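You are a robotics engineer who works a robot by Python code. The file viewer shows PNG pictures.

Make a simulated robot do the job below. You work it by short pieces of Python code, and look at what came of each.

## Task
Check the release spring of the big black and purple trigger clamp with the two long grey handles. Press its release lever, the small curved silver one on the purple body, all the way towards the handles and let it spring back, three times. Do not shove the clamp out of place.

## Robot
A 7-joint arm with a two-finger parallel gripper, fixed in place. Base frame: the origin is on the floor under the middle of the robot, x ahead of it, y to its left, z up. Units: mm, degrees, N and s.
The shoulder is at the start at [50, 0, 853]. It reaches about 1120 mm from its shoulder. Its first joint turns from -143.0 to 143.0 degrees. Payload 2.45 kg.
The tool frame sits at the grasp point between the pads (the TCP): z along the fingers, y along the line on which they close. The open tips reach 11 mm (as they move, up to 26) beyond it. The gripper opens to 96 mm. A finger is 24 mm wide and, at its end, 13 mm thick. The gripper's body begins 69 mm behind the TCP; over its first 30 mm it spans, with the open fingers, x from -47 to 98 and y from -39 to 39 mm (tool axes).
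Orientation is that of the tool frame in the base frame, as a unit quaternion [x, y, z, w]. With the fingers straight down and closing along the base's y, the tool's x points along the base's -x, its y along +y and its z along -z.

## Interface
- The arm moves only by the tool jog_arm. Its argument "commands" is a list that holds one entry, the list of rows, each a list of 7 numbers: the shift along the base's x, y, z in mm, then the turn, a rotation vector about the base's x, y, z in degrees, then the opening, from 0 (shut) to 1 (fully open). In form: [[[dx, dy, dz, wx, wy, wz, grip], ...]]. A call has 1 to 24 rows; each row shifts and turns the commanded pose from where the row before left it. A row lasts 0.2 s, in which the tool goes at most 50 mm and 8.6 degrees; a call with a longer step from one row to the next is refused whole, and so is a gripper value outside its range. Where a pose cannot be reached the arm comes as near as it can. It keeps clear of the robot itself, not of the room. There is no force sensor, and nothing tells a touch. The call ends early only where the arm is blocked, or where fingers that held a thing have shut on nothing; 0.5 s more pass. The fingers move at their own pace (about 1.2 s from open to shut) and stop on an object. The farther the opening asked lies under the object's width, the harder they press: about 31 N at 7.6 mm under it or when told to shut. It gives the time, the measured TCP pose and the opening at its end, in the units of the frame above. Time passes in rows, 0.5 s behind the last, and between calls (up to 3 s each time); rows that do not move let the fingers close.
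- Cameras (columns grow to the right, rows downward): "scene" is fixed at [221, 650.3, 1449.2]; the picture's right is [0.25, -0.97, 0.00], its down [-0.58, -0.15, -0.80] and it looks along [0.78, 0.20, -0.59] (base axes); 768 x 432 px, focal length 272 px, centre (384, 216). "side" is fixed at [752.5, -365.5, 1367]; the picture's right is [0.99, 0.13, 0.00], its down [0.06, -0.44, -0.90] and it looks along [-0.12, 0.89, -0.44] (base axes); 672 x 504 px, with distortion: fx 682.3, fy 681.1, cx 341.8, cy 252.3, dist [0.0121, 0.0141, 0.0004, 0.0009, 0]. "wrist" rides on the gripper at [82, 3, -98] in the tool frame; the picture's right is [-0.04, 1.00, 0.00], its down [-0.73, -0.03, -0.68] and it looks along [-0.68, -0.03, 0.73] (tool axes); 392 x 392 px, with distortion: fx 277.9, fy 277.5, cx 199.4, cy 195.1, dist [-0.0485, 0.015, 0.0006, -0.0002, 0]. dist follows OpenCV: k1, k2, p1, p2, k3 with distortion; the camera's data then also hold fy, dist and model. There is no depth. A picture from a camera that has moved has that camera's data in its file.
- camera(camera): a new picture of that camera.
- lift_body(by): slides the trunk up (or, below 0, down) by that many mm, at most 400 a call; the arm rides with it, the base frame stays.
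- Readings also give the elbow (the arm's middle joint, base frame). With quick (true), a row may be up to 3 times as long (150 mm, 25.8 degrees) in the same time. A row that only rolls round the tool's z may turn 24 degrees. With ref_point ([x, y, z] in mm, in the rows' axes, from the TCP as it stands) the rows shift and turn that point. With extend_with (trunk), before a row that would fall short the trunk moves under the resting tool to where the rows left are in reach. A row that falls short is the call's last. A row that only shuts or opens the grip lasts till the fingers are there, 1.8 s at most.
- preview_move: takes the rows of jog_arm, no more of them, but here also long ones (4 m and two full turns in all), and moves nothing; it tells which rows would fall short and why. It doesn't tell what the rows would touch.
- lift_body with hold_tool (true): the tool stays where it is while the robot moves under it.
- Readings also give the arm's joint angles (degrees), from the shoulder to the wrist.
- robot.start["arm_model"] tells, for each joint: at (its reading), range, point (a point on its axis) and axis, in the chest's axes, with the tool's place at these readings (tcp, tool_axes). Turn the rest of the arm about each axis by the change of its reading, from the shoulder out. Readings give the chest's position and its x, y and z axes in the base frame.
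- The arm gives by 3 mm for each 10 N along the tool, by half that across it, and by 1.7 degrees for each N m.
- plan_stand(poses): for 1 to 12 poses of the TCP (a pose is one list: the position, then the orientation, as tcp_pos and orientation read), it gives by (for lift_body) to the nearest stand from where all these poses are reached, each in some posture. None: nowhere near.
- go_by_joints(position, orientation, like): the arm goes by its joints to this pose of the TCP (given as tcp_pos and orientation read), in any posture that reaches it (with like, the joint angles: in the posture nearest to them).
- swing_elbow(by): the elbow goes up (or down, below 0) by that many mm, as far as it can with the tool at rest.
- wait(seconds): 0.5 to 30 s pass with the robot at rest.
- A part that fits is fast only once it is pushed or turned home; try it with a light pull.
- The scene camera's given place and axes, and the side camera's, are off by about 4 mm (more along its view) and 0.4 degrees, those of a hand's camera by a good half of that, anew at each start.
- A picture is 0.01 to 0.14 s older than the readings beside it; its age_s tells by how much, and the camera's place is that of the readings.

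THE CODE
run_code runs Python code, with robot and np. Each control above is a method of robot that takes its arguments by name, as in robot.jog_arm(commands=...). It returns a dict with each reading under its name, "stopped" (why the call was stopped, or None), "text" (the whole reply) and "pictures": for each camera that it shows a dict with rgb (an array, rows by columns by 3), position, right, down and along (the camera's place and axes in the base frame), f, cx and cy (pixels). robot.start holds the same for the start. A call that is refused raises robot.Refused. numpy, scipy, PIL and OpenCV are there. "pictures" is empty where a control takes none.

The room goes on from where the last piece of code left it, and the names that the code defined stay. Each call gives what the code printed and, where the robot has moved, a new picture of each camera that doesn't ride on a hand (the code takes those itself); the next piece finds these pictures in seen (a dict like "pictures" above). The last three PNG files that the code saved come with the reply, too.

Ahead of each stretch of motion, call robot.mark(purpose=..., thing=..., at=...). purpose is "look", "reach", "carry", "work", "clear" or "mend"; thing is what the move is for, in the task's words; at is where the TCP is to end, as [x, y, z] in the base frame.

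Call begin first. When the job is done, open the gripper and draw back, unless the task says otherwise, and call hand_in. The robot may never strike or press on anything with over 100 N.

Request:
begin()

```text
The code runs in /workdir/runs/start0.
time_s: 0.0
tcp_pos: [362.0, 475.1, 1135.0]
orientation: [-0.001, 1.0, -0.001, 0.0]
opening: 96.0
joint angles: [-72.5, 12.7, 8.3, 5.9, -14.5, 38.8, 55.6]
elbow: [231.8, 283.8, 1357.5]
trunk travel left (down, up): [-513.0, 127.0]
chest position: [-0.9, 1.3, 936.8]
chest axes: [[1.0, -0.0002, 0.0], [0.0002, 1.0, -0.0003], [0.0, 0.0003, 1.0]]
at 0 s; pictures: scene, side
```

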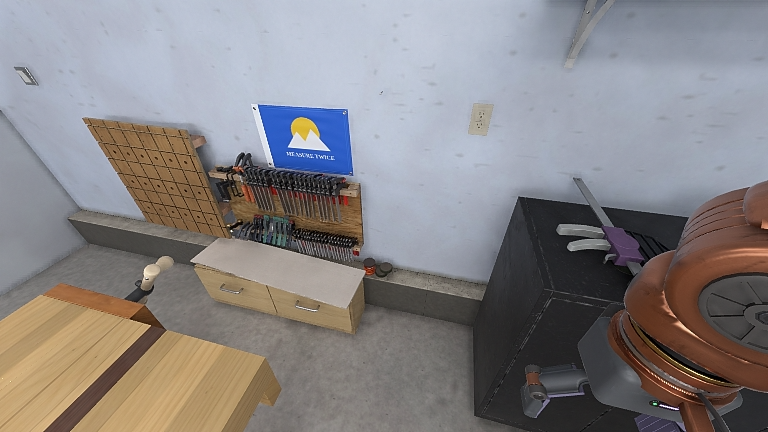

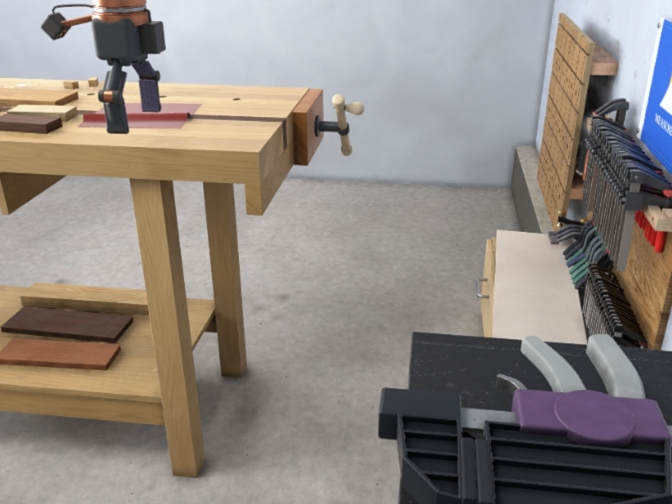

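```python
from PIL import Image
import cv2
S=robot.start
print({k:v for k,v in S.items() if k not in('pictures',)})
for k,p in S['pictures'].items():
    print(k,{a:b for a,b in p.items() if a!='rgb'})
def crop(p,box,sc,name):
    im=Image.fromarray(p['rgb'] if isinstance(p,dict) else p).crop(box)
    im=im.resize((im.width*sc,im.height*sc),Image.BICUBIC); im.save(name)
crop(S['pictures']['scene'],(520,160,720,310),6,'a.png')
crop(S['pictures']['side'],(360,304,672,504),4,'b.png')
w=robot.camera(camera='wrist')['pictures']['wrist']
print({a:b for a,b in w.items() if a!='rgb'})
crop(w,(0,0,392,392),2,'c.png')
```

```text
{'stopped': None, 'text': 'time_s: 0.0\ntcp_pos: [362.0, 475.1, 1135.0]\norientation: [-0.001, 1.0, -0.001, 0.0]\nopening: 96.0\njoint angles: [-72.5, 12.7, 8.3, 5.9, -14.5, 38.8, 55.6]\nelbow: [231.8, 283.8, 1357.5]\ntrunk travel left (down, up): [-513.0, 127.0]\nchest position: [-0.9, 1.3, 936.8]\nchest axes: [[1.0, -0.0002, 0.0], [0.0002, 1.0, -0.0003], [0.0, 0.0003, 1.0]]', 'time_s': 0.0, 'tcp_pos': [362.0, 475.1, 1135.0], 'orientation': [-0.001, 1.0, -0.001, 0.0], 'opening': 96.0, 'joint angles': [-72.5, 12.7, 8.3, 5.9, -14.5, 38.8, 55.6], 'elbow': [231.8, 283.8, 1357.5], 'trunk travel left (down, up)': [-513.0, 127.0], 'chest position': [-0.9, 1.3, 936.8], 'chest axes': [[1.0, -0.0002, 0.0], [0.0002, 1.0, -0.0003], [0.0, 0.0003, 1.0]], 'arm_model': {'at': [-72.55, 12.74, 8.3, 5.88, -14.5, 38.79, 55.56], 'range': [[-141.0, 141.0], [-24.0, 37.0], [-36.0, 36.0], [-17.0, 37.0], [-164.0, 164.0], [-39.0, 39.0], [-172.0, 172.0]], 'point': [[50.0, -0.2, -84.9], [63.6, 43.0, 131.0], [98.9, 121.7, 240.0], [232.2, 284.8, 419.8], [267.5, 336.3, 450.8], [362.0, 474.2, 408.9], [362.0, 474.2, 348.9]], 'axis': [[0.0, 0.0003, -1.0], [-2.8619, 0.8999, 0.0003], [0.4713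, 1.4994, -1.2368], [-3.445, 1.8237, 0.898], [0.5069, 0.7389, 0.444], [-2.4739, 1.697, 0.0003], [-0.0001, 0.0001, -1.0]], 'slides': [False, False, False, False, False, False, False], 'tcp': [362.0, 474.2, 197.3], 'tool_axes': [[-1.0, 0.0002, 0.0001], [0.0002, 1.0, 0.0001], [-0.0001, 0.0001, -1.0]]}}
scene {'position': array([ 221. ,  650.3, 1449.2]), 'right': array([ 0.2479, -0.9688,  0.    ]), 'down': array([-0.5758, -0.1473, -0.8042]), 'along': array([ 0.7791,  0.1993, -0.5943]), 'f': 271.5, 'cx': 384.0, 'cy': 216.0, 'age_s': 0.093}
wrist {'position': array([ 280.3,  477.2, 1232.1]), 'right': array([ 3.910e-02,  9.993e-01, -1.000e-04]), 'down': array([ 0.7338, -0.0287,  0.6788]), 'along': array([ 0.6783, -0.0267, -0.7343]), 'f': 277.9, 'cx': 199.4, 'cy': 195.1, 'fy': 277.5, 'dist': array([-0.0485,  0.015 ,  0.0006, -0.0002,  0.    ]), 'model': 'radial', 'age_s': 0.041}
side {'position': array([ 752.5, -365.5, 1367. ]), 'right': array([0.9909, 0.1349, 0.    ]), 'down': array([ 0.0596, -0.438 , -0.897 ]), 'along': array([-0.121 ,  0.8888, -0.4421]), 'f': 682.3, 'cx': 341.8, 'cy': 252.3, 'fy': 681.1, 'dist': array([0.0121, 0.0141, 0.0004, 0.0009, 0.    ]), 'model': 'radial', 'age_s': 0.071}
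{'position': array([ 280.3,  477.2, 1232.1]), 'right': array([ 3.910e-02,  9.993e-01, -1.000e-04]), 'down': array([ 0.7338, -0.0287,  0.6788]), 'along': array([ 0.6783, -0.0267, -0.7343]), 'f': 277.9, 'cx': 199.4, 'cy': 195.1, 'fy': 277.5, 'dist': array([-0.0485,  0.015 ,  0.0006, -0.0002,  0.    ]), 'model': 'radial', 'age_s': 0.041}
at 0 s; pictures: a.png, b.png, c.png
```

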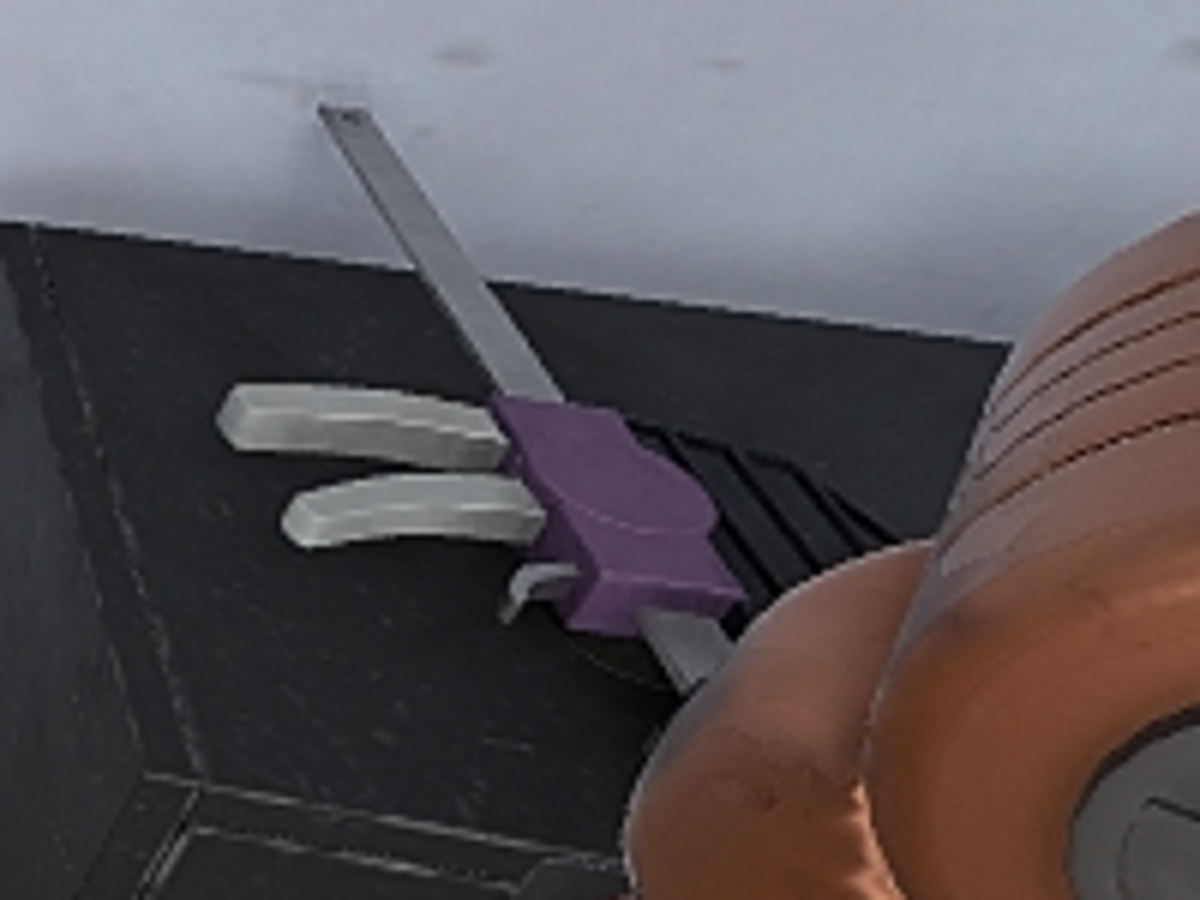

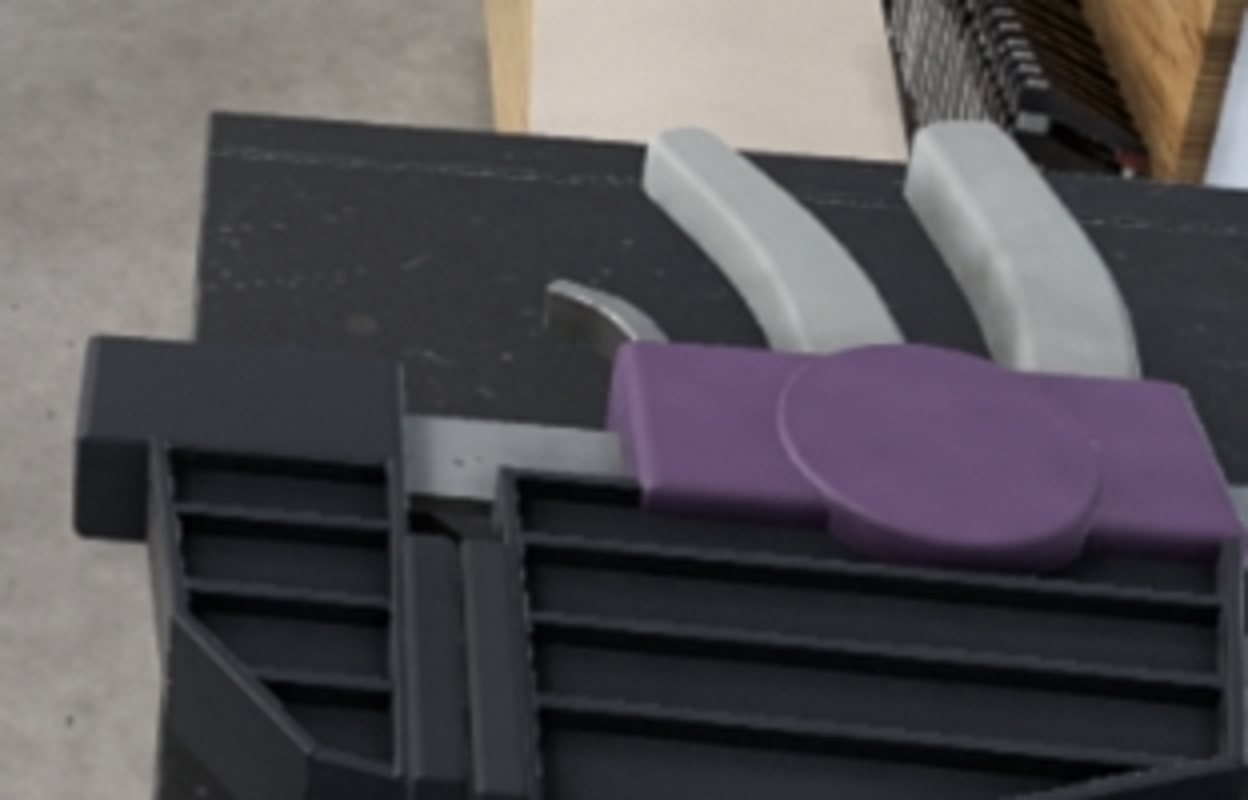

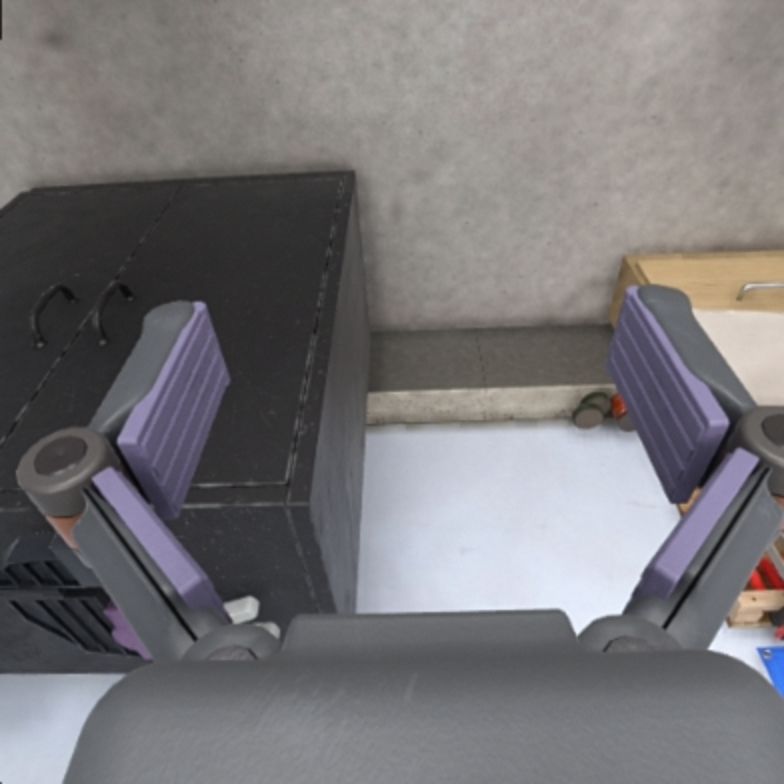

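```python
def ray(p,uv):
    u,v=uv
    if 'dist' in p:
        K=np.array([[p['f'],0,p['cx']],[0,p['fy'],p['cy']],[0,0,1.]])
        x,y=cv2.undistortPoints(np.array([[[u,v]]],float),K,np.array(p['dist']))[0,0]
    else:
        x,y=(u-p['cx'])/p['f'],(v-p['cy'])/p['f']
    d=np.array(p['along'])+x*np.array(p['right'])+y*np.array(p['down'])
    return np.array(p['position'],float),d/np.linalg.norm(d)
def proj(p,X):
    X=np.atleast_2d(X)-p['position']
    c=np.stack([X@p['right'],X@p['down'],X@p['along']],1)
    K=np.array([[p['f'],0,p['cx']],[0,p.get('fy',p['f']),p['cy']],[0,0,1.]])
    return cv2.projectPoints(c,np.zeros(3),np.zeros(3),K,np.array(p.get('dist',np.zeros(5))))[0][:,0]
def tri(*obs):
    A=np.zeros((3,3));b=np.zeros(3);R=[]
    for p,uv in obs:
        o,d=ray(p,uv);M=np.eye(3)-np.outer(d,d);A+=M;b+=M@o;R.append((o,M))
    X=np.linalg.solve(A,b)
    return X.round(1),[round(float(np.linalg.norm(M@(X-o))),1) for o,M in R]
def onz(p,uv,z):
    o,d=ray(p,uv);return (o+d*(z-o[2])/d[2]).round(1)
sc0=S['pictures']['scene'];sd0=S['pictures']['side']
A=lambda x,y:(520+x/6-.5,160+y/6-.5)
B=lambda x,y:(360+x/4-.5,304+y/4-.5)
for n,a,b in [('lever tip top',(514,595),(553,287)),('lever tip bot',(503,620),(547,328)),('h1 tip',(302,505),(682,133)),('h2 tip',(240,395),(955,127)),('body a',(598,570),(630,345)),('body b',(748,597),(645,490)),('body c',(495,395),(1187,385)),('cab',(145,775),(212,113))]:
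    print(n,tri((sc0,A(*a)),(sd0,B(*b))))
print(tri((sc0,A(145,775)),(sd0,B(212,113)),(w,(154.5,251.5))))
crop(sc0,(590,230,650,280),18,'a.png')
crop(sd0,(480,330,600,430),10,'b.png')
```

```text
lever tip top (array([836.2, 223.7, 947. ]), [3.7, 3.7])
lever tip bot (array([835.3, 222.9, 934. ]), [3.0, 3.0])
h1 tip (array([875. , 296.7, 949.2]), [2.7, 2.7])
h2 tip (array([949.5, 306.1, 952.5]), [3.4, 3.4])
body a (array([851.3, 190.6, 955.5]), [3.6, 3.6])
body b (array([849.3, 136.6, 955.6]), [3.1, 3.1])
body c (array([977.2, 188.9, 957. ]), [1.3, 1.3])
cab (array([744.3, 370.3, 896.5]), [2.3, 2.3])
(array([744.1, 369.1, 896.5]), [3.1, 1.7, 1.7])
at 0 s; pictures: a.png, b.png
```

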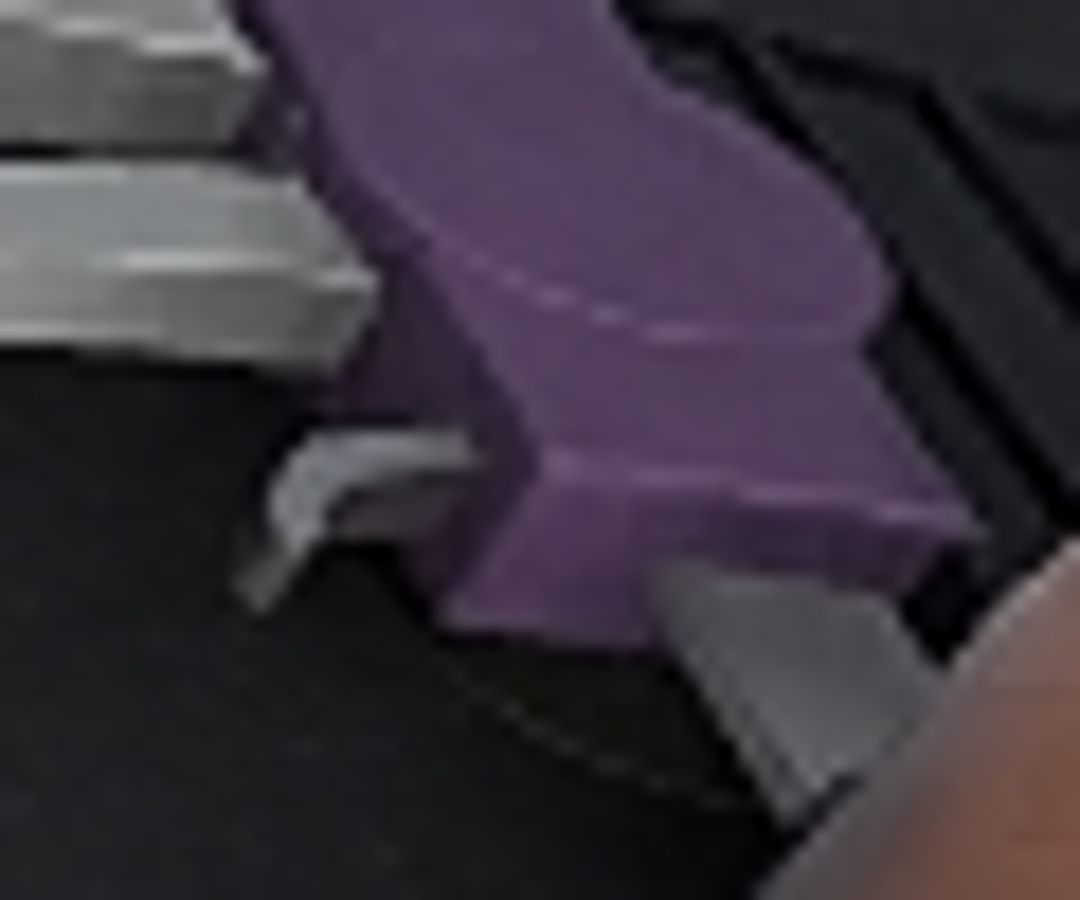

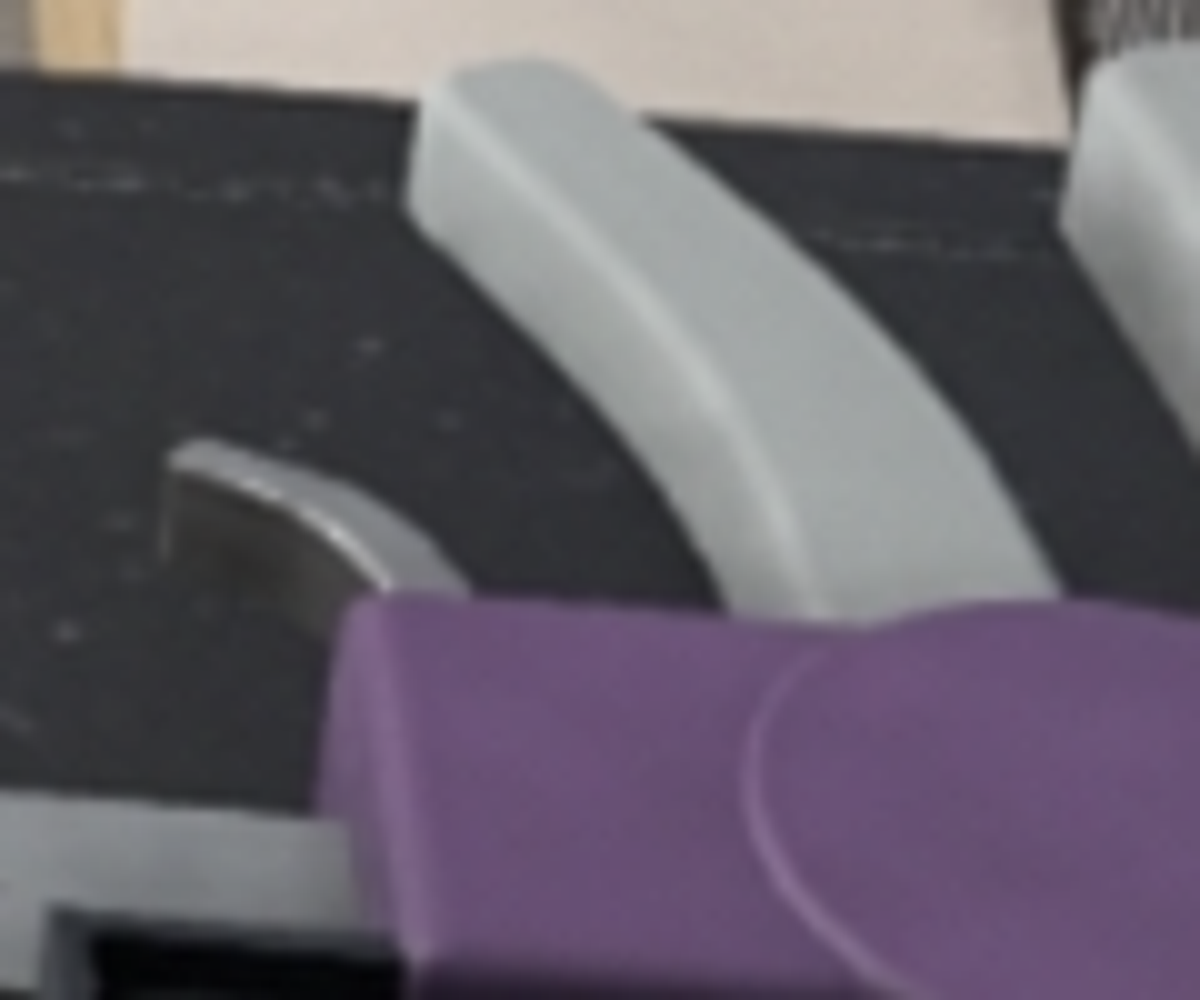

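```python
def ortho(p,z,x0,x1,y0,y1,s=5,name=None,grid=20,gain=1.0):
    xs=np.arange(x0,x1,1/s);ys=np.arange(y1,y0,-1/s)
    X,Y=np.meshgrid(xs,ys)
    P=np.stack([X.ravel(),Y.ravel(),np.full(X.size,z)],1)-p['position']
    x=(P@p['right'])/(P@p['along']);y=(P@p['down'])/(P@p['along'])
    k=p.get('dist',np.zeros(5));r2=x*x+y*y;f=1+k[0]*r2+k[1]*r2*r2
    xd=x*f+2*k[2]*x*y+k[3]*(r2+2*x*x);yd=y*f+k[2]*(r2+2*y*y)+2*k[3]*x*y
    u=(xd*p['f']+p['cx']).reshape(X.shape).astype(np.float32);v=(yd*p.get('fy',p['f'])+p['cy']).reshape(X.shape).astype(np.float32)
    im=cv2.remap(np.ascontiguousarray(p['rgb']),u,v,cv2.INTER_CUBIC)
    im=np.clip(im*gain,0,255).astype(np.uint8)
    if grid:
        ov=im.copy()
        for gx in range(int(np.ceil(x0/grid)*grid),x1,grid):
            cv2.line(ov,(int((gx-x0)*s),0),(int((gx-x0)*s),im.shape[0]),(255,255,0),1);cv2.putText(ov,str(gx),(int((gx-x0)*s)+2,12),0,.45,(255,255,0),1)
        for gy in range(int(np.ceil(y0/grid)*grid),y1,grid):
            cv2.line(ov,(0,int((y1-gy)*s)),(im.shape[1],int((y1-gy)*s)),(255,255,0),1);cv2.putText(ov,str(gy),(2,int((y1-gy)*s)-2),0,.45,(255,255,0),1)
        im=cv2.addWeighted(im,.5,ov,.5,0)
    if name: Image.fromarray(im).save(name)
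    return im
ortho(sd0,949,790,1010,130,330,5,'a.png');ortho(sc0,949,790,1010,130,330,5,'b.png',gain=1.3)
from scipy.spatial.transform import Rotation as Rot
print(robot.preview_move(commands=[[[510,-238,-110,0,0,-72,1],[0,0,-80,0,0,0,1]]])['text'])
```

```text
would fall short: row 1, 2 (row 1: joint 6 at its end (1 is at the shoulder); short by 394.0 mm and 50.0 degrees; no clear posture reaches the last pose from here; it does with the tool turned by [9.0, -29.0, 0.0] degrees about the base axes; with extend_with the robot looks for a place from which the rows are in reach)
at 0 s; pictures: scene, side, a.png, b.png
```

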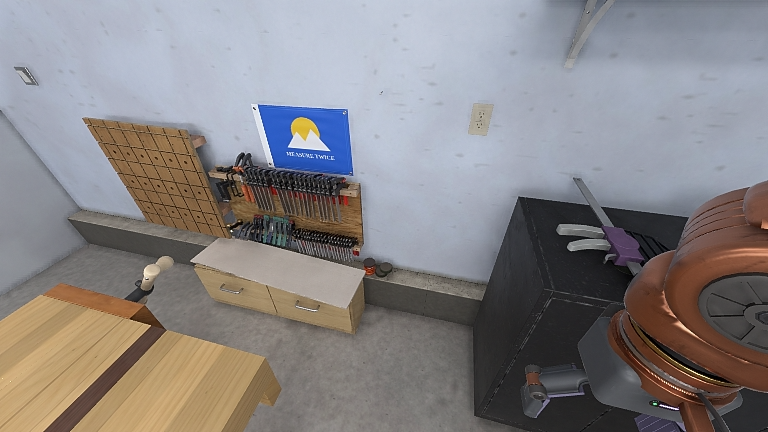

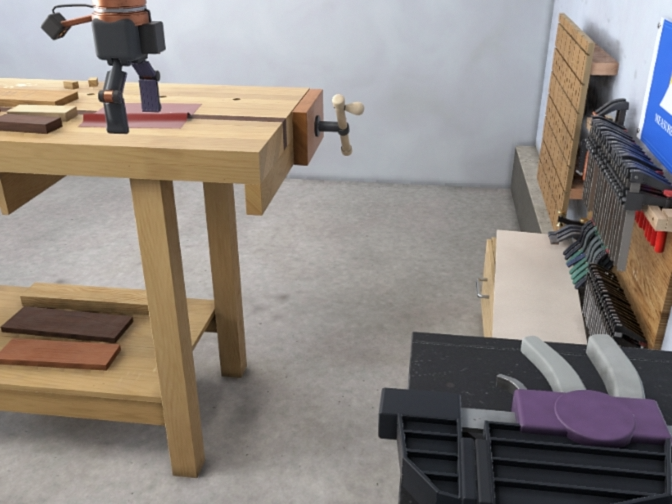

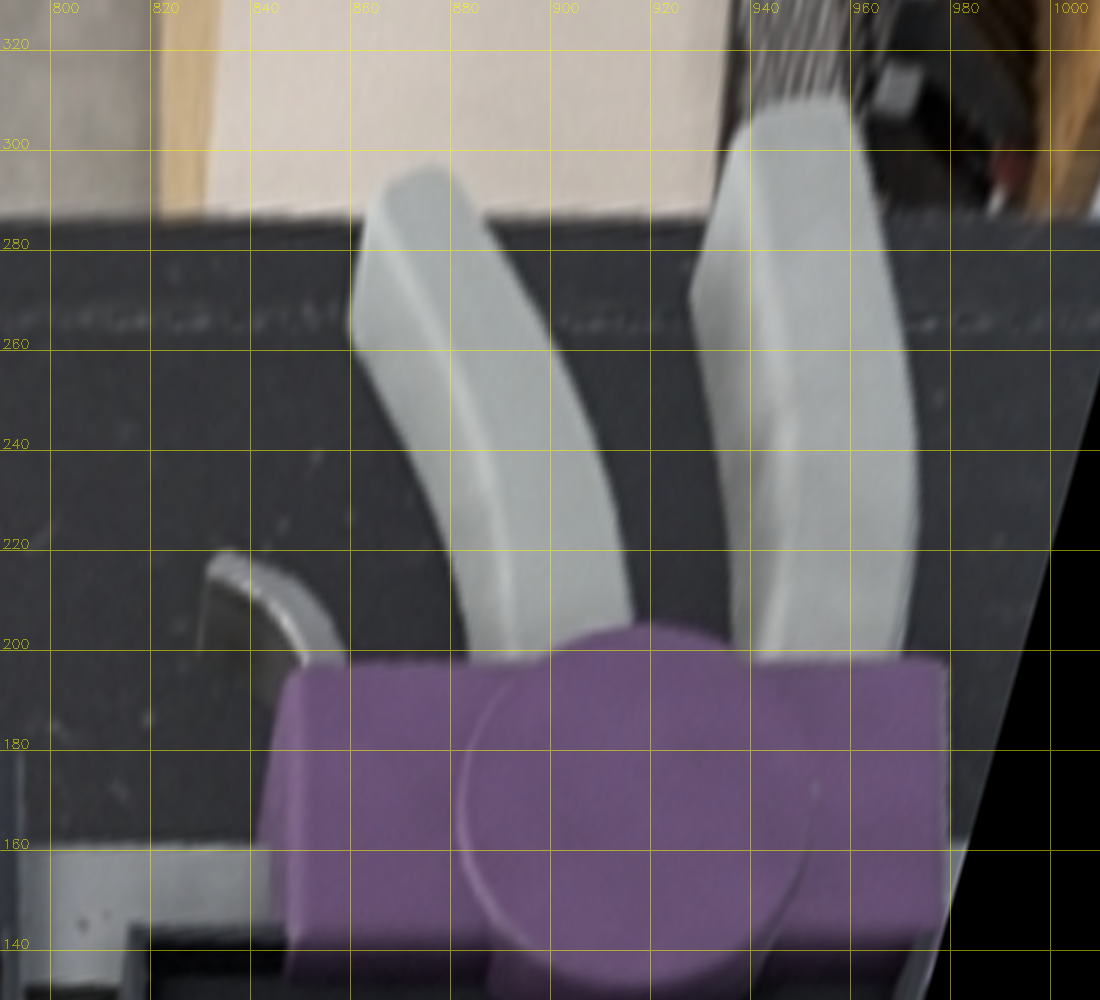

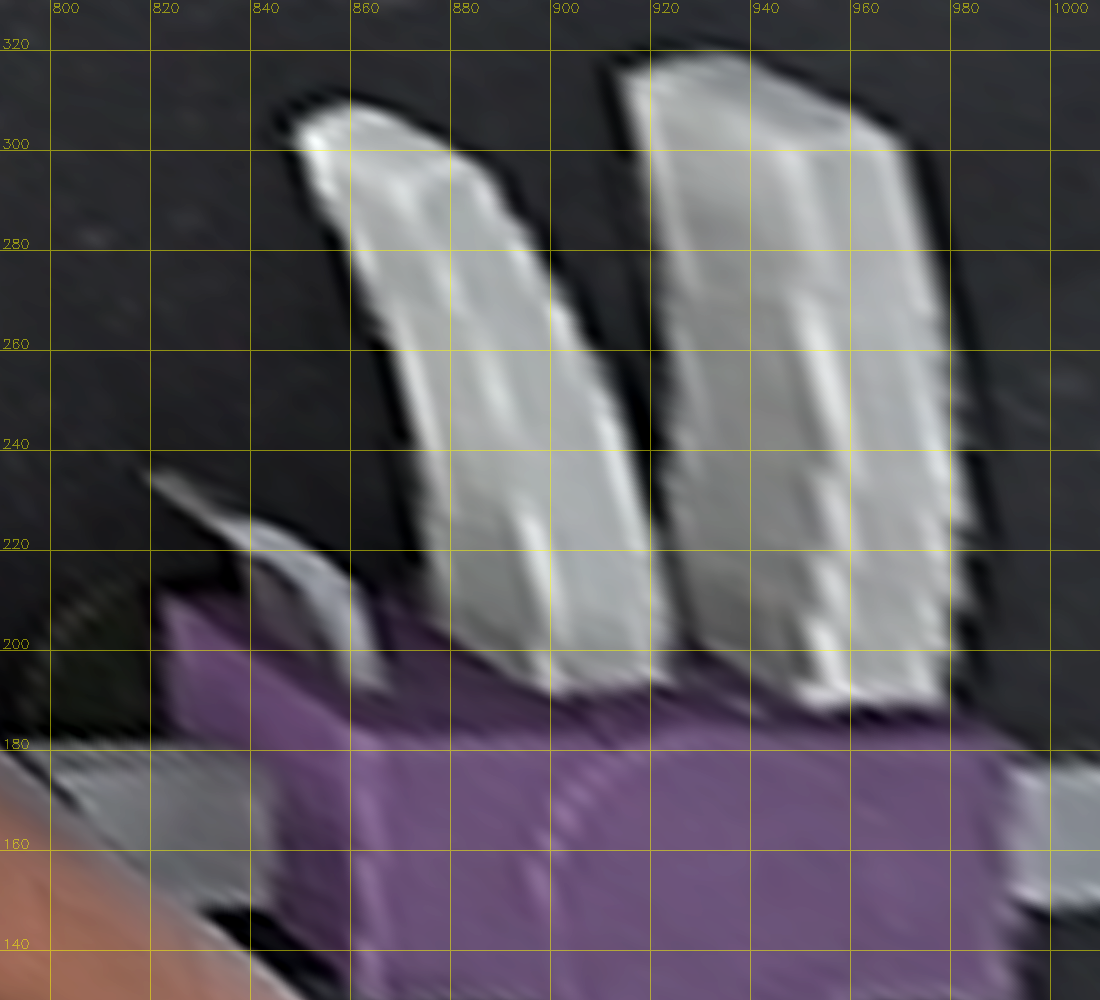

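```python
from scipy.optimize import least_squares
M=S['arm_model'];q0=np.array(M['at']);rng=np.array(M['range'])
def fk(q,lift=0,allp=False):
    R=np.eye(3);t=np.zeros(3);pts=[]
    for i in range(7):
        a=np.array(M['axis'][i]);p=np.array(M['point'][i])
        pts.append(R@p+t)
        Ri=Rot.from_rotvec(a*np.radians(q[i]-q0[i])).as_matrix()
        t=t+R@(p-Ri@p);R=R@Ri
    c=np.array(S['chest position'])+[0,0,lift]
    P=R@np.array(M['tcp'])+t+c;Rt=R@np.array(M['tool_axes']).T
    return (P,Rt,np.array(pts)+c) if allp else (P,Rt)
def ik(P,Rt,lift,qi=None):
    def f(q):
        p,r=fk(q,lift);return np.r_[p-P,300*Rot.from_matrix(r@Rt.T).as_rotvec()]
    r=least_squares(f,np.clip(q0 if qi is None else qi,rng[:,0]+.01,rng[:,1]-.01),bounds=(rng[:,0],rng[:,1]))
    return r.x.round(1),round(float(np.linalg.norm(r.fun)),1)
R0=np.diag([-1.,1,-1])
def ori(yaw,tx=0,ty=0):
    return Rot.from_rotvec(np.radians([tx,ty,0])).as_matrix()@Rot.from_euler('z',yaw,degrees=True).as_matrix()@R0
for P in ([872,237,950],[872,237,1000],[810,228,955],[840,228,955],[810,228,1010]):
  for ty in (0,-10,-20,-30):
    Rt=ori(-72,0,ty)
    print(P,ty,ik(np.array(P),Rt,127),robot.plan_stand(poses=[list(P)+Rot.from_matrix(Rt).as_quat().tolist()])['text'])
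```

```text
[872, 237, 950] 0 (array([-19.1,  29.1,   1.6,  -5.8,  -0.2,  33.8,  87.9]), 137.1) by: None
[872, 237, 950] -10 (array([-19.8,  29.3,   1.3,  -5.8,  -2.9,  31.5,  88.2]), 109.6) by: None
[872, 237, 950] -20 (array([-20.5,  29.6,   1. ,  -5.8,  -5.9,  29. ,  88.9]), 83.4) by: None
[872, 237, 950] -30 (array([-21.4,  30. ,   0.7,  -5.7,  -9.4,  26.4,  90.3]), 59.2) by: 100.0
[872, 237, 1000] 0 (array([-19.1,  27.8,   1.5,  -5.8,  -0.4,  35. ,  87.9]), 136.3) by: None
[872, 237, 1000] -10 (array([-19.8,  28. ,   1.2,  -5.8,  -3.1,  32.8,  87.9]), 108.3) by: None
[872, 237, 1000] -20 (array([-20.5,  28.3,   0.9,  -5.8,  -6.1,  30.3,  88.5]), 81.4) by: None
[872, 237, 1000] -30 (array([-21.3,  28.6,   0.6,  -5.7,  -9.5,  27.7,  89.7]), 56.3) by: 100.0
[810, 228, 955] 0 (array([-19.7,  28.9,   1.5,  -5.8,  -0.2,  35.8,  88.5]), 85.7) by: None
[810, 228, 955] -10 (array([-20.5,  29. ,   1.2,  -5.8,  -3.2,  33.5,  88.9]), 57.6) by: None
[810, 228, 955] -20 (array([-21.4,  29.3,   0.9,  -5.8,  -6.5,  31. ,  89.8]), 30.6) by: 100.0
[810, 228, 955] -30 (array([-22.4,  29.7,   0.6,  -5.7, -10.5,  28.3,  91.5]), 5.4) by: 100.0
[840, 228, 955] 0 (array([-19.1,  28.9,   1.5,  -5.8,  -0.2,  34.9,  87.9]), 109.4) by: None
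[840, 228, 955] -10 (array([-19.8,  29.1,   1.2,  -5.8,  -3. ,  32.6,  88.2]), 81.5) by: None
[840, 228, 955] -20 (array([-20.6,  29.4,   0.9,  -5.8,  -6.1,  30.1,  89. ]), 54.8) by: 100.0
[840, 228, 955] -30 (array([-21.6,  29.8,   0.6,  -5.7,  -9.8,  27.4,  90.6]), 29.9) by: 100.0
[810, 228, 1010] 0 (array([-19.7,  27.4,   1.5,  -5.8,  -0.5,  37.2,  88.5]), 85.5) by: None
[810, 228, 1010] -10 (array([-20.5,  27.5,   1.2,  -5.8,  -3.5,  35. ,  88.6]), 57.0) by: None
[810, 228, 1010] -20 (array([-21.3,  27.8,   0.8,  -5.8,  -6.8,  32.6,  89.2]), 29.5) by: 100.0
[810, 228, 1010] -30 (array([-22.3,  28.1,   0.5,  -5.7, -10.6,  30. ,  90.6]), 3.3) by: 100.0
at 0 s; pictures: scene, side
```

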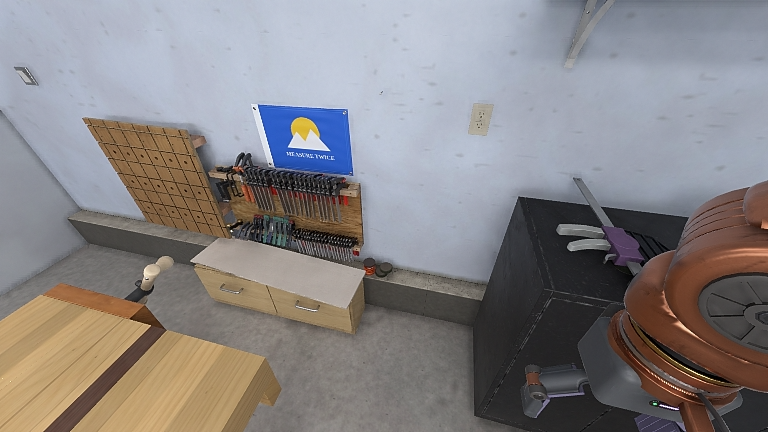

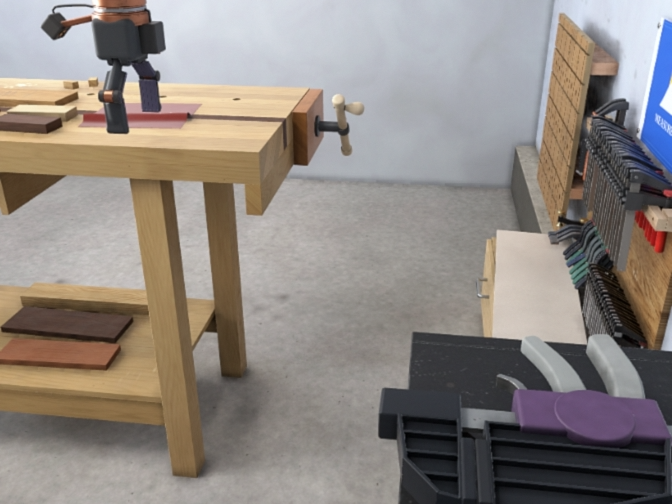

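```python
def ori2(az,lean,roll=-90):
    return (Rot.from_euler('z',az,degrees=True)*Rot.from_euler('y',-lean,degrees=True)*Rot.from_euler('z',roll,degrees=True)).as_matrix()@R0
def path(P0,Ra,P1,Rb,n,g0,g1,ease=True):
    s=np.linspace(0,1,n+1)
    if ease: s=0.5*s+0.5*(3*s**2-2*s**3)
    rv=Rot.from_matrix(Rb@Ra.T).as_rotvec(degrees=True)
    return [list(map(float,np.r_[(np.array(P1)-P0)*(s[i+1]-s[i]),rv*(s[i+1]-s[i]),g0+(g1-g0)*min(1,(i+1)/(n*.6))])) for i in range(n)]
Ps=np.array(S['tcp_pos']);Rs=Rot.from_quat(S['orientation']).as_matrix()
for lean in (35,40,45):
    Rw=ori2(18,lean)
    rows=path(Ps,Rs,[778,203,990],Rw,16,1,0)
    print(lean,np.abs(np.linalg.norm(np.array(rows)[:,3:6],axis=1)).max(),robot.preview_move(commands=[rows+[[15,5,-36,0,0,0,0],[50,16,0,0,0,0,0]]])['text'])
crop(sd0,(360,370,560,504),6,'a.png')
for uv in [(95,338),(402,362),(78,437)]:
    print(onz(sd0,B(*uv),956))
```

```text
35 6.164588066711626 every row is in reach
40 6.322194986023419 every row is in reach
45 6.49603270585627 every row is in reach
[720.  170.8 956. ]
[793.5 171.5 956. ]
[719.1 133.5 956. ]
at 0 s; pictures: scene, side, a.png
```

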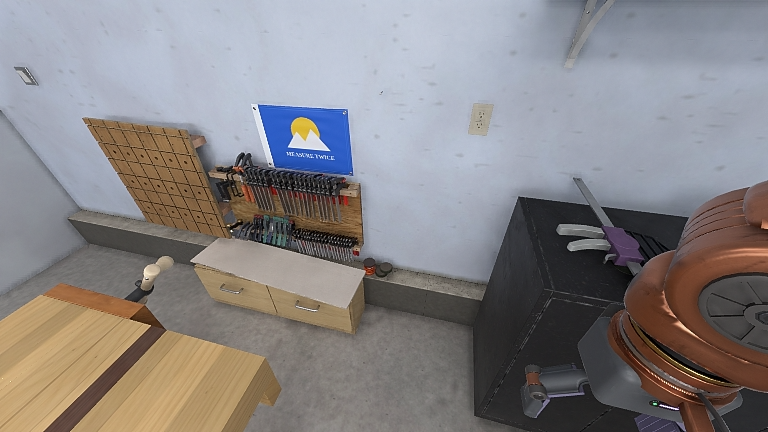

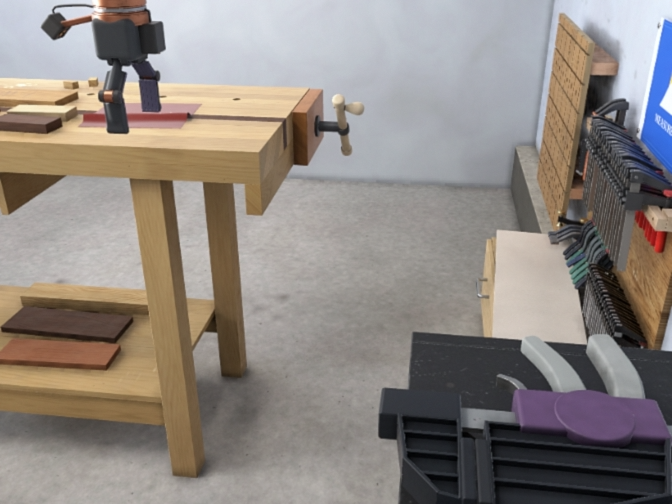

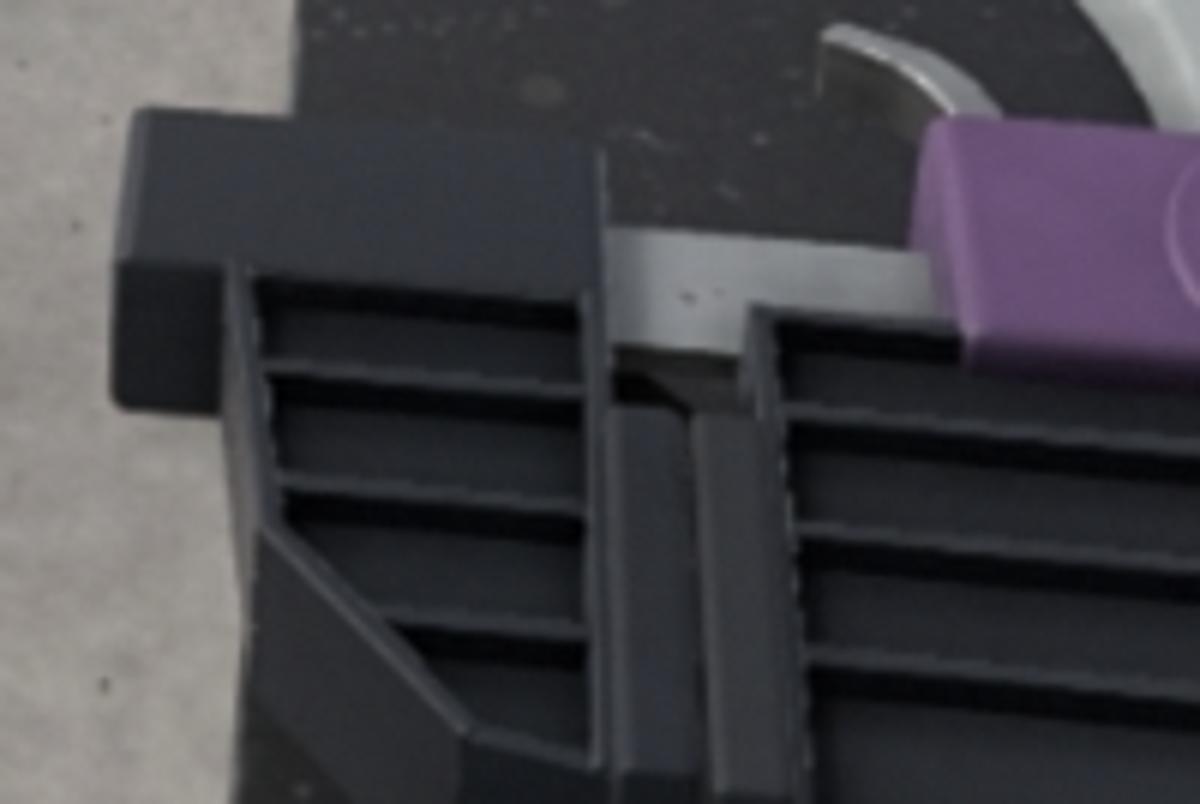

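```python
Rw=ori2(10,38)
Pc=np.array([780.,212,988])
rows=path(Ps,Rs,Pc,Rw,15,1,0)
pv=robot.preview_move(commands=[rows+[[15,3,-35,0,0,0,0],[50,14,0,0,0,0,0]]])['text'];print(pv)
if pv.startswith('every'):
    robot.mark(purpose='reach',thing='release lever of the trigger clamp',at=Pc.tolist())
    r=robot.jog_arm(commands=[rows]);print(r['text'])
    w1=robot.camera(camera='wrist')['pictures']['wrist'];sd1=robot.camera(camera='side')['pictures']['side'];sc1=robot.camera(camera='scene')['pictures']['scene'];r1=r
    crop(w1,(0,0,392,392),3,'a.png');crop(sd1,(372,224,672,464),4,'b.png');crop(sc1,(520,160,740,330),5,'c.png')
```

```text
every row is in reach
time_s: 3.6
tcp_pos: [778.9, 210.1, 988.7]
orientation: [0.608, 0.724, 0.249, 0.209]
opening: 0.0
joint angles: [-35.8, 14.0, 13.8, 14.9, -32.4, 13.0, 108.5]
elbow: [420.6, 106.7, 1264.0]
joints allow a turn about the tool's z of: [60.0, -280.0]
trunk travel left (down, up): [-513.0, 127.0]
chest position: [-0.9, 1.2, 936.5]
chest axes: [[1.0, 0.0, 0.0], [0.0, 1.0, -0.0002], [0.0, 0.0002, 1.0]]
at 4 s; pictures: scene, side, a.png, b.png, c.png
```

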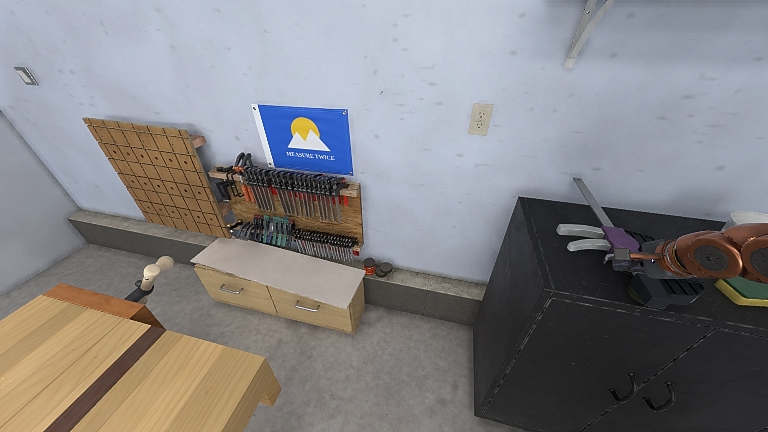

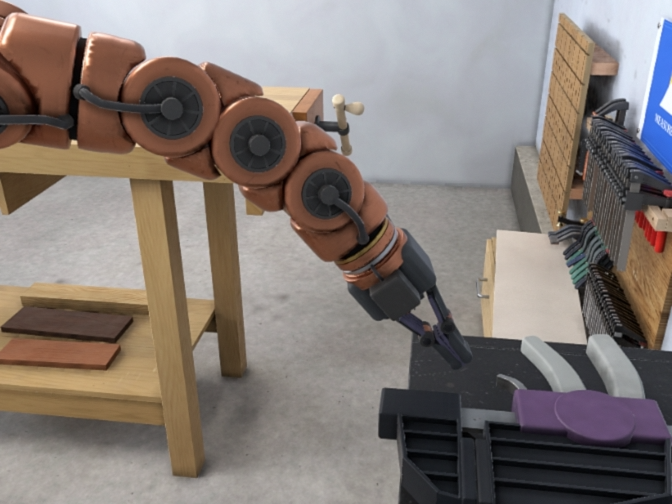

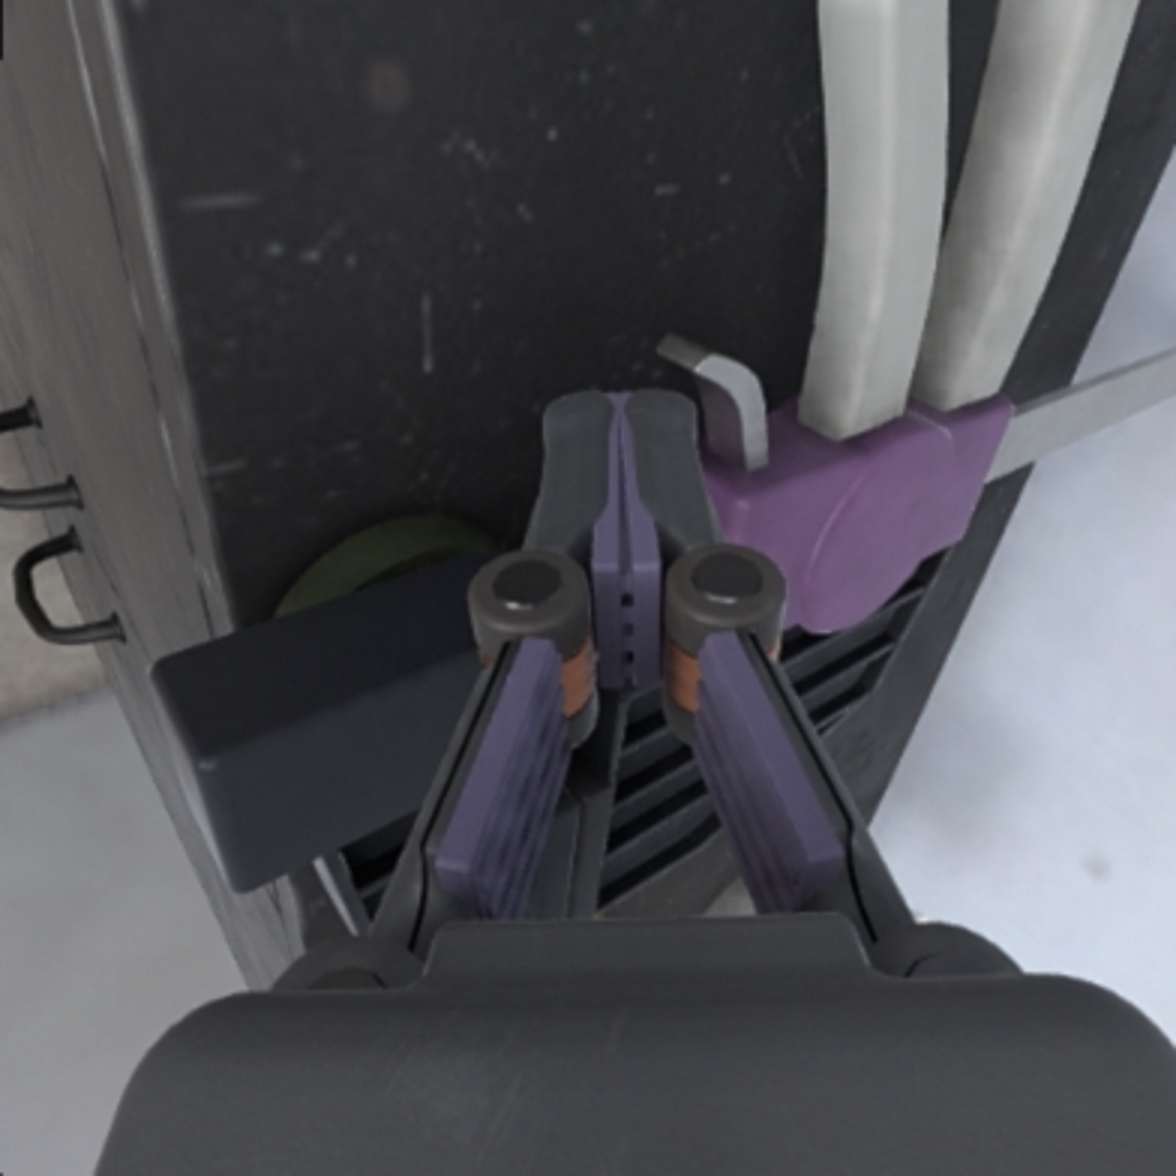

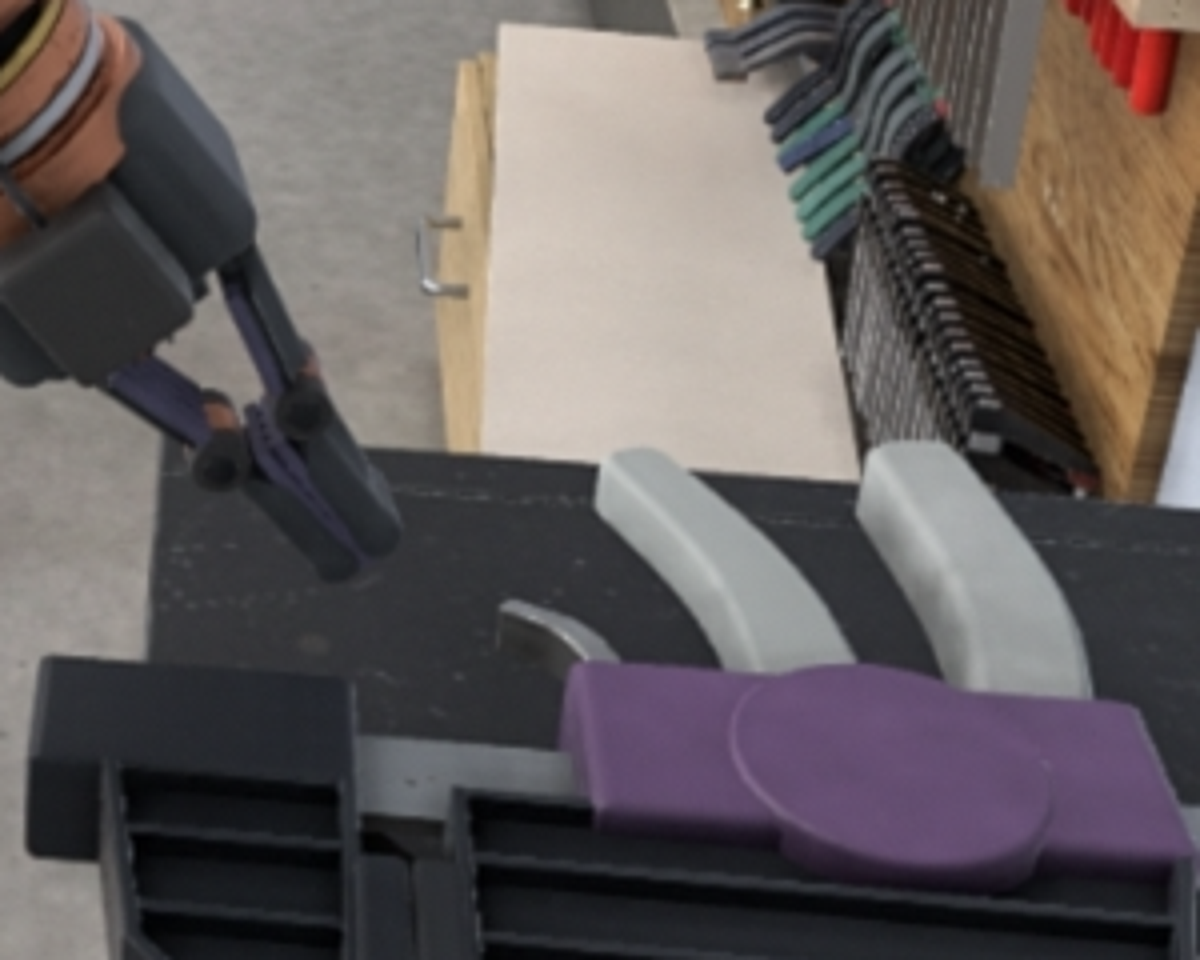

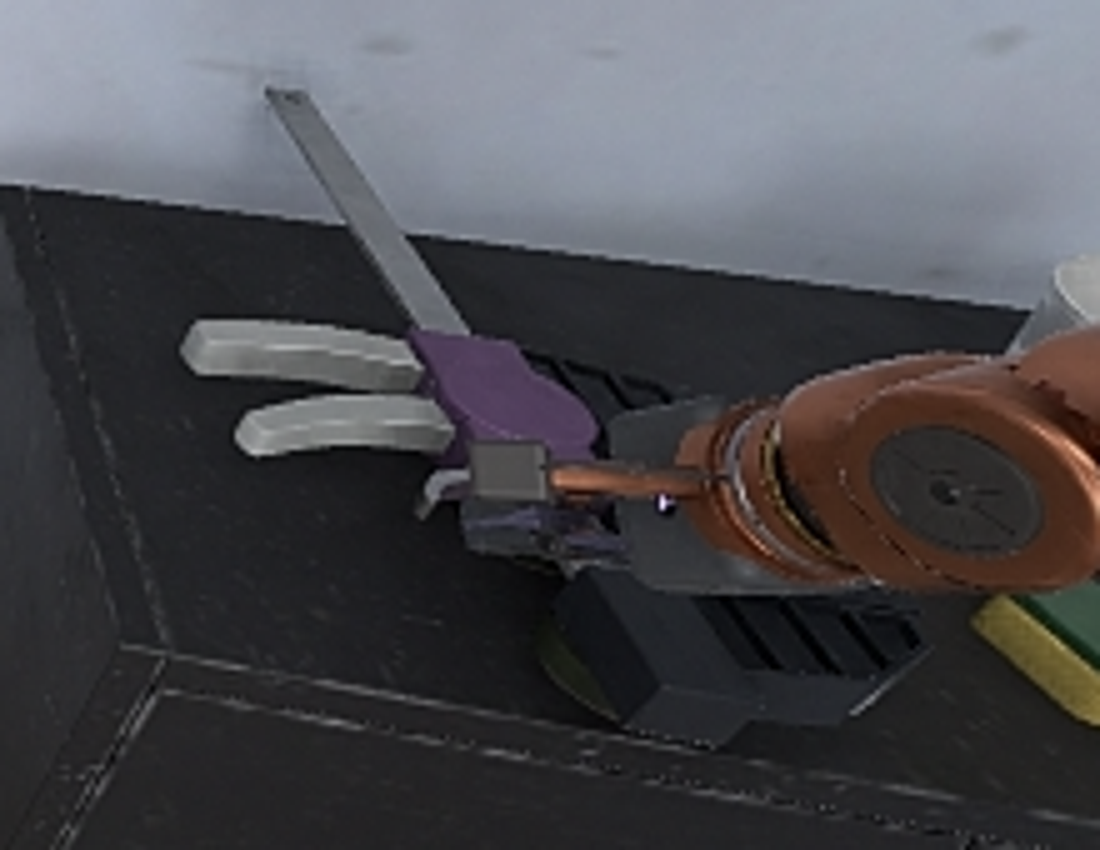

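```python
def pose(r): return np.array(r['tcp_pos']),Rot.from_quat(r['orientation']).as_matrix()
def over(p,box,sc,name,lines=(),gain=1.):
    im=Image.fromarray(np.clip(p['rgb']*gain,0,255).astype(np.uint8)).crop(box);im=np.array(im.resize((im.width*sc,im.height*sc),Image.BICUBIC))
    for L,c in lines:
        uv=(proj(p,np.array(L,float))+.5-box[:2])*sc
        cv2.polylines(im,[uv.round().astype(np.int32)],False,c,1)
        for q in uv: cv2.circle(im,tuple(int(x) for x in q.round()),2,c,-1)
    Image.fromarray(im).save(name)
def fing(r):
    P,R=pose(r)
    L=[[[-12,-13,26],[12,-13,26],[12,13,26],[-12,13,26],[-12,-13,26]],[[12,0,-20],[12,0,26],[-12,0,26],[-12,0,-20]]]
    return [(np.array(l)@R.T+P,(255,255,0)) for l in L]
over(w1,(170,95,290,215),9,'a.png',fing(r1),1.5);over(sd1,(410,310,540,410),9,'b.png',fing(r1),1.6)
W=lambda x,y:(x/3-.5,y/3-.5)
B2=lambda x,y:(480+x/10-.5,330+y/10-.5)
print('tip top inner',tri((w1,W(696,370)),(sd0,B2(170,462))))
print('tip top outer',tri((w1,W(712,352)),(sd0,B2(203,440))))
print('tip bot inner',tri((w1,W(657,350)),(sd0,B2(162,560))))
print('body a',tri((w1,W(742,506)),(sd0,B2(372,600))))
print('jaw',tri((w1,W(207,765)),(sd0,B(95,338))))
```

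```text
tip top inner (array([832.1, 214.6, 950.7]), [1.2, 1.2])
tip top outer (array([835.5, 218.2, 951.2]), [1.2, 1.2])
tip bot inner (array([832.3, 214.6, 938.3]), [1.0, 1.0])
body a (array([847.3, 181.5, 959.8]), [0.4, 0.4])
jaw (array([721.1, 167.2, 958.8]), [0.9, 0.9])
at 4 s; pictures: a.png, b.png
```

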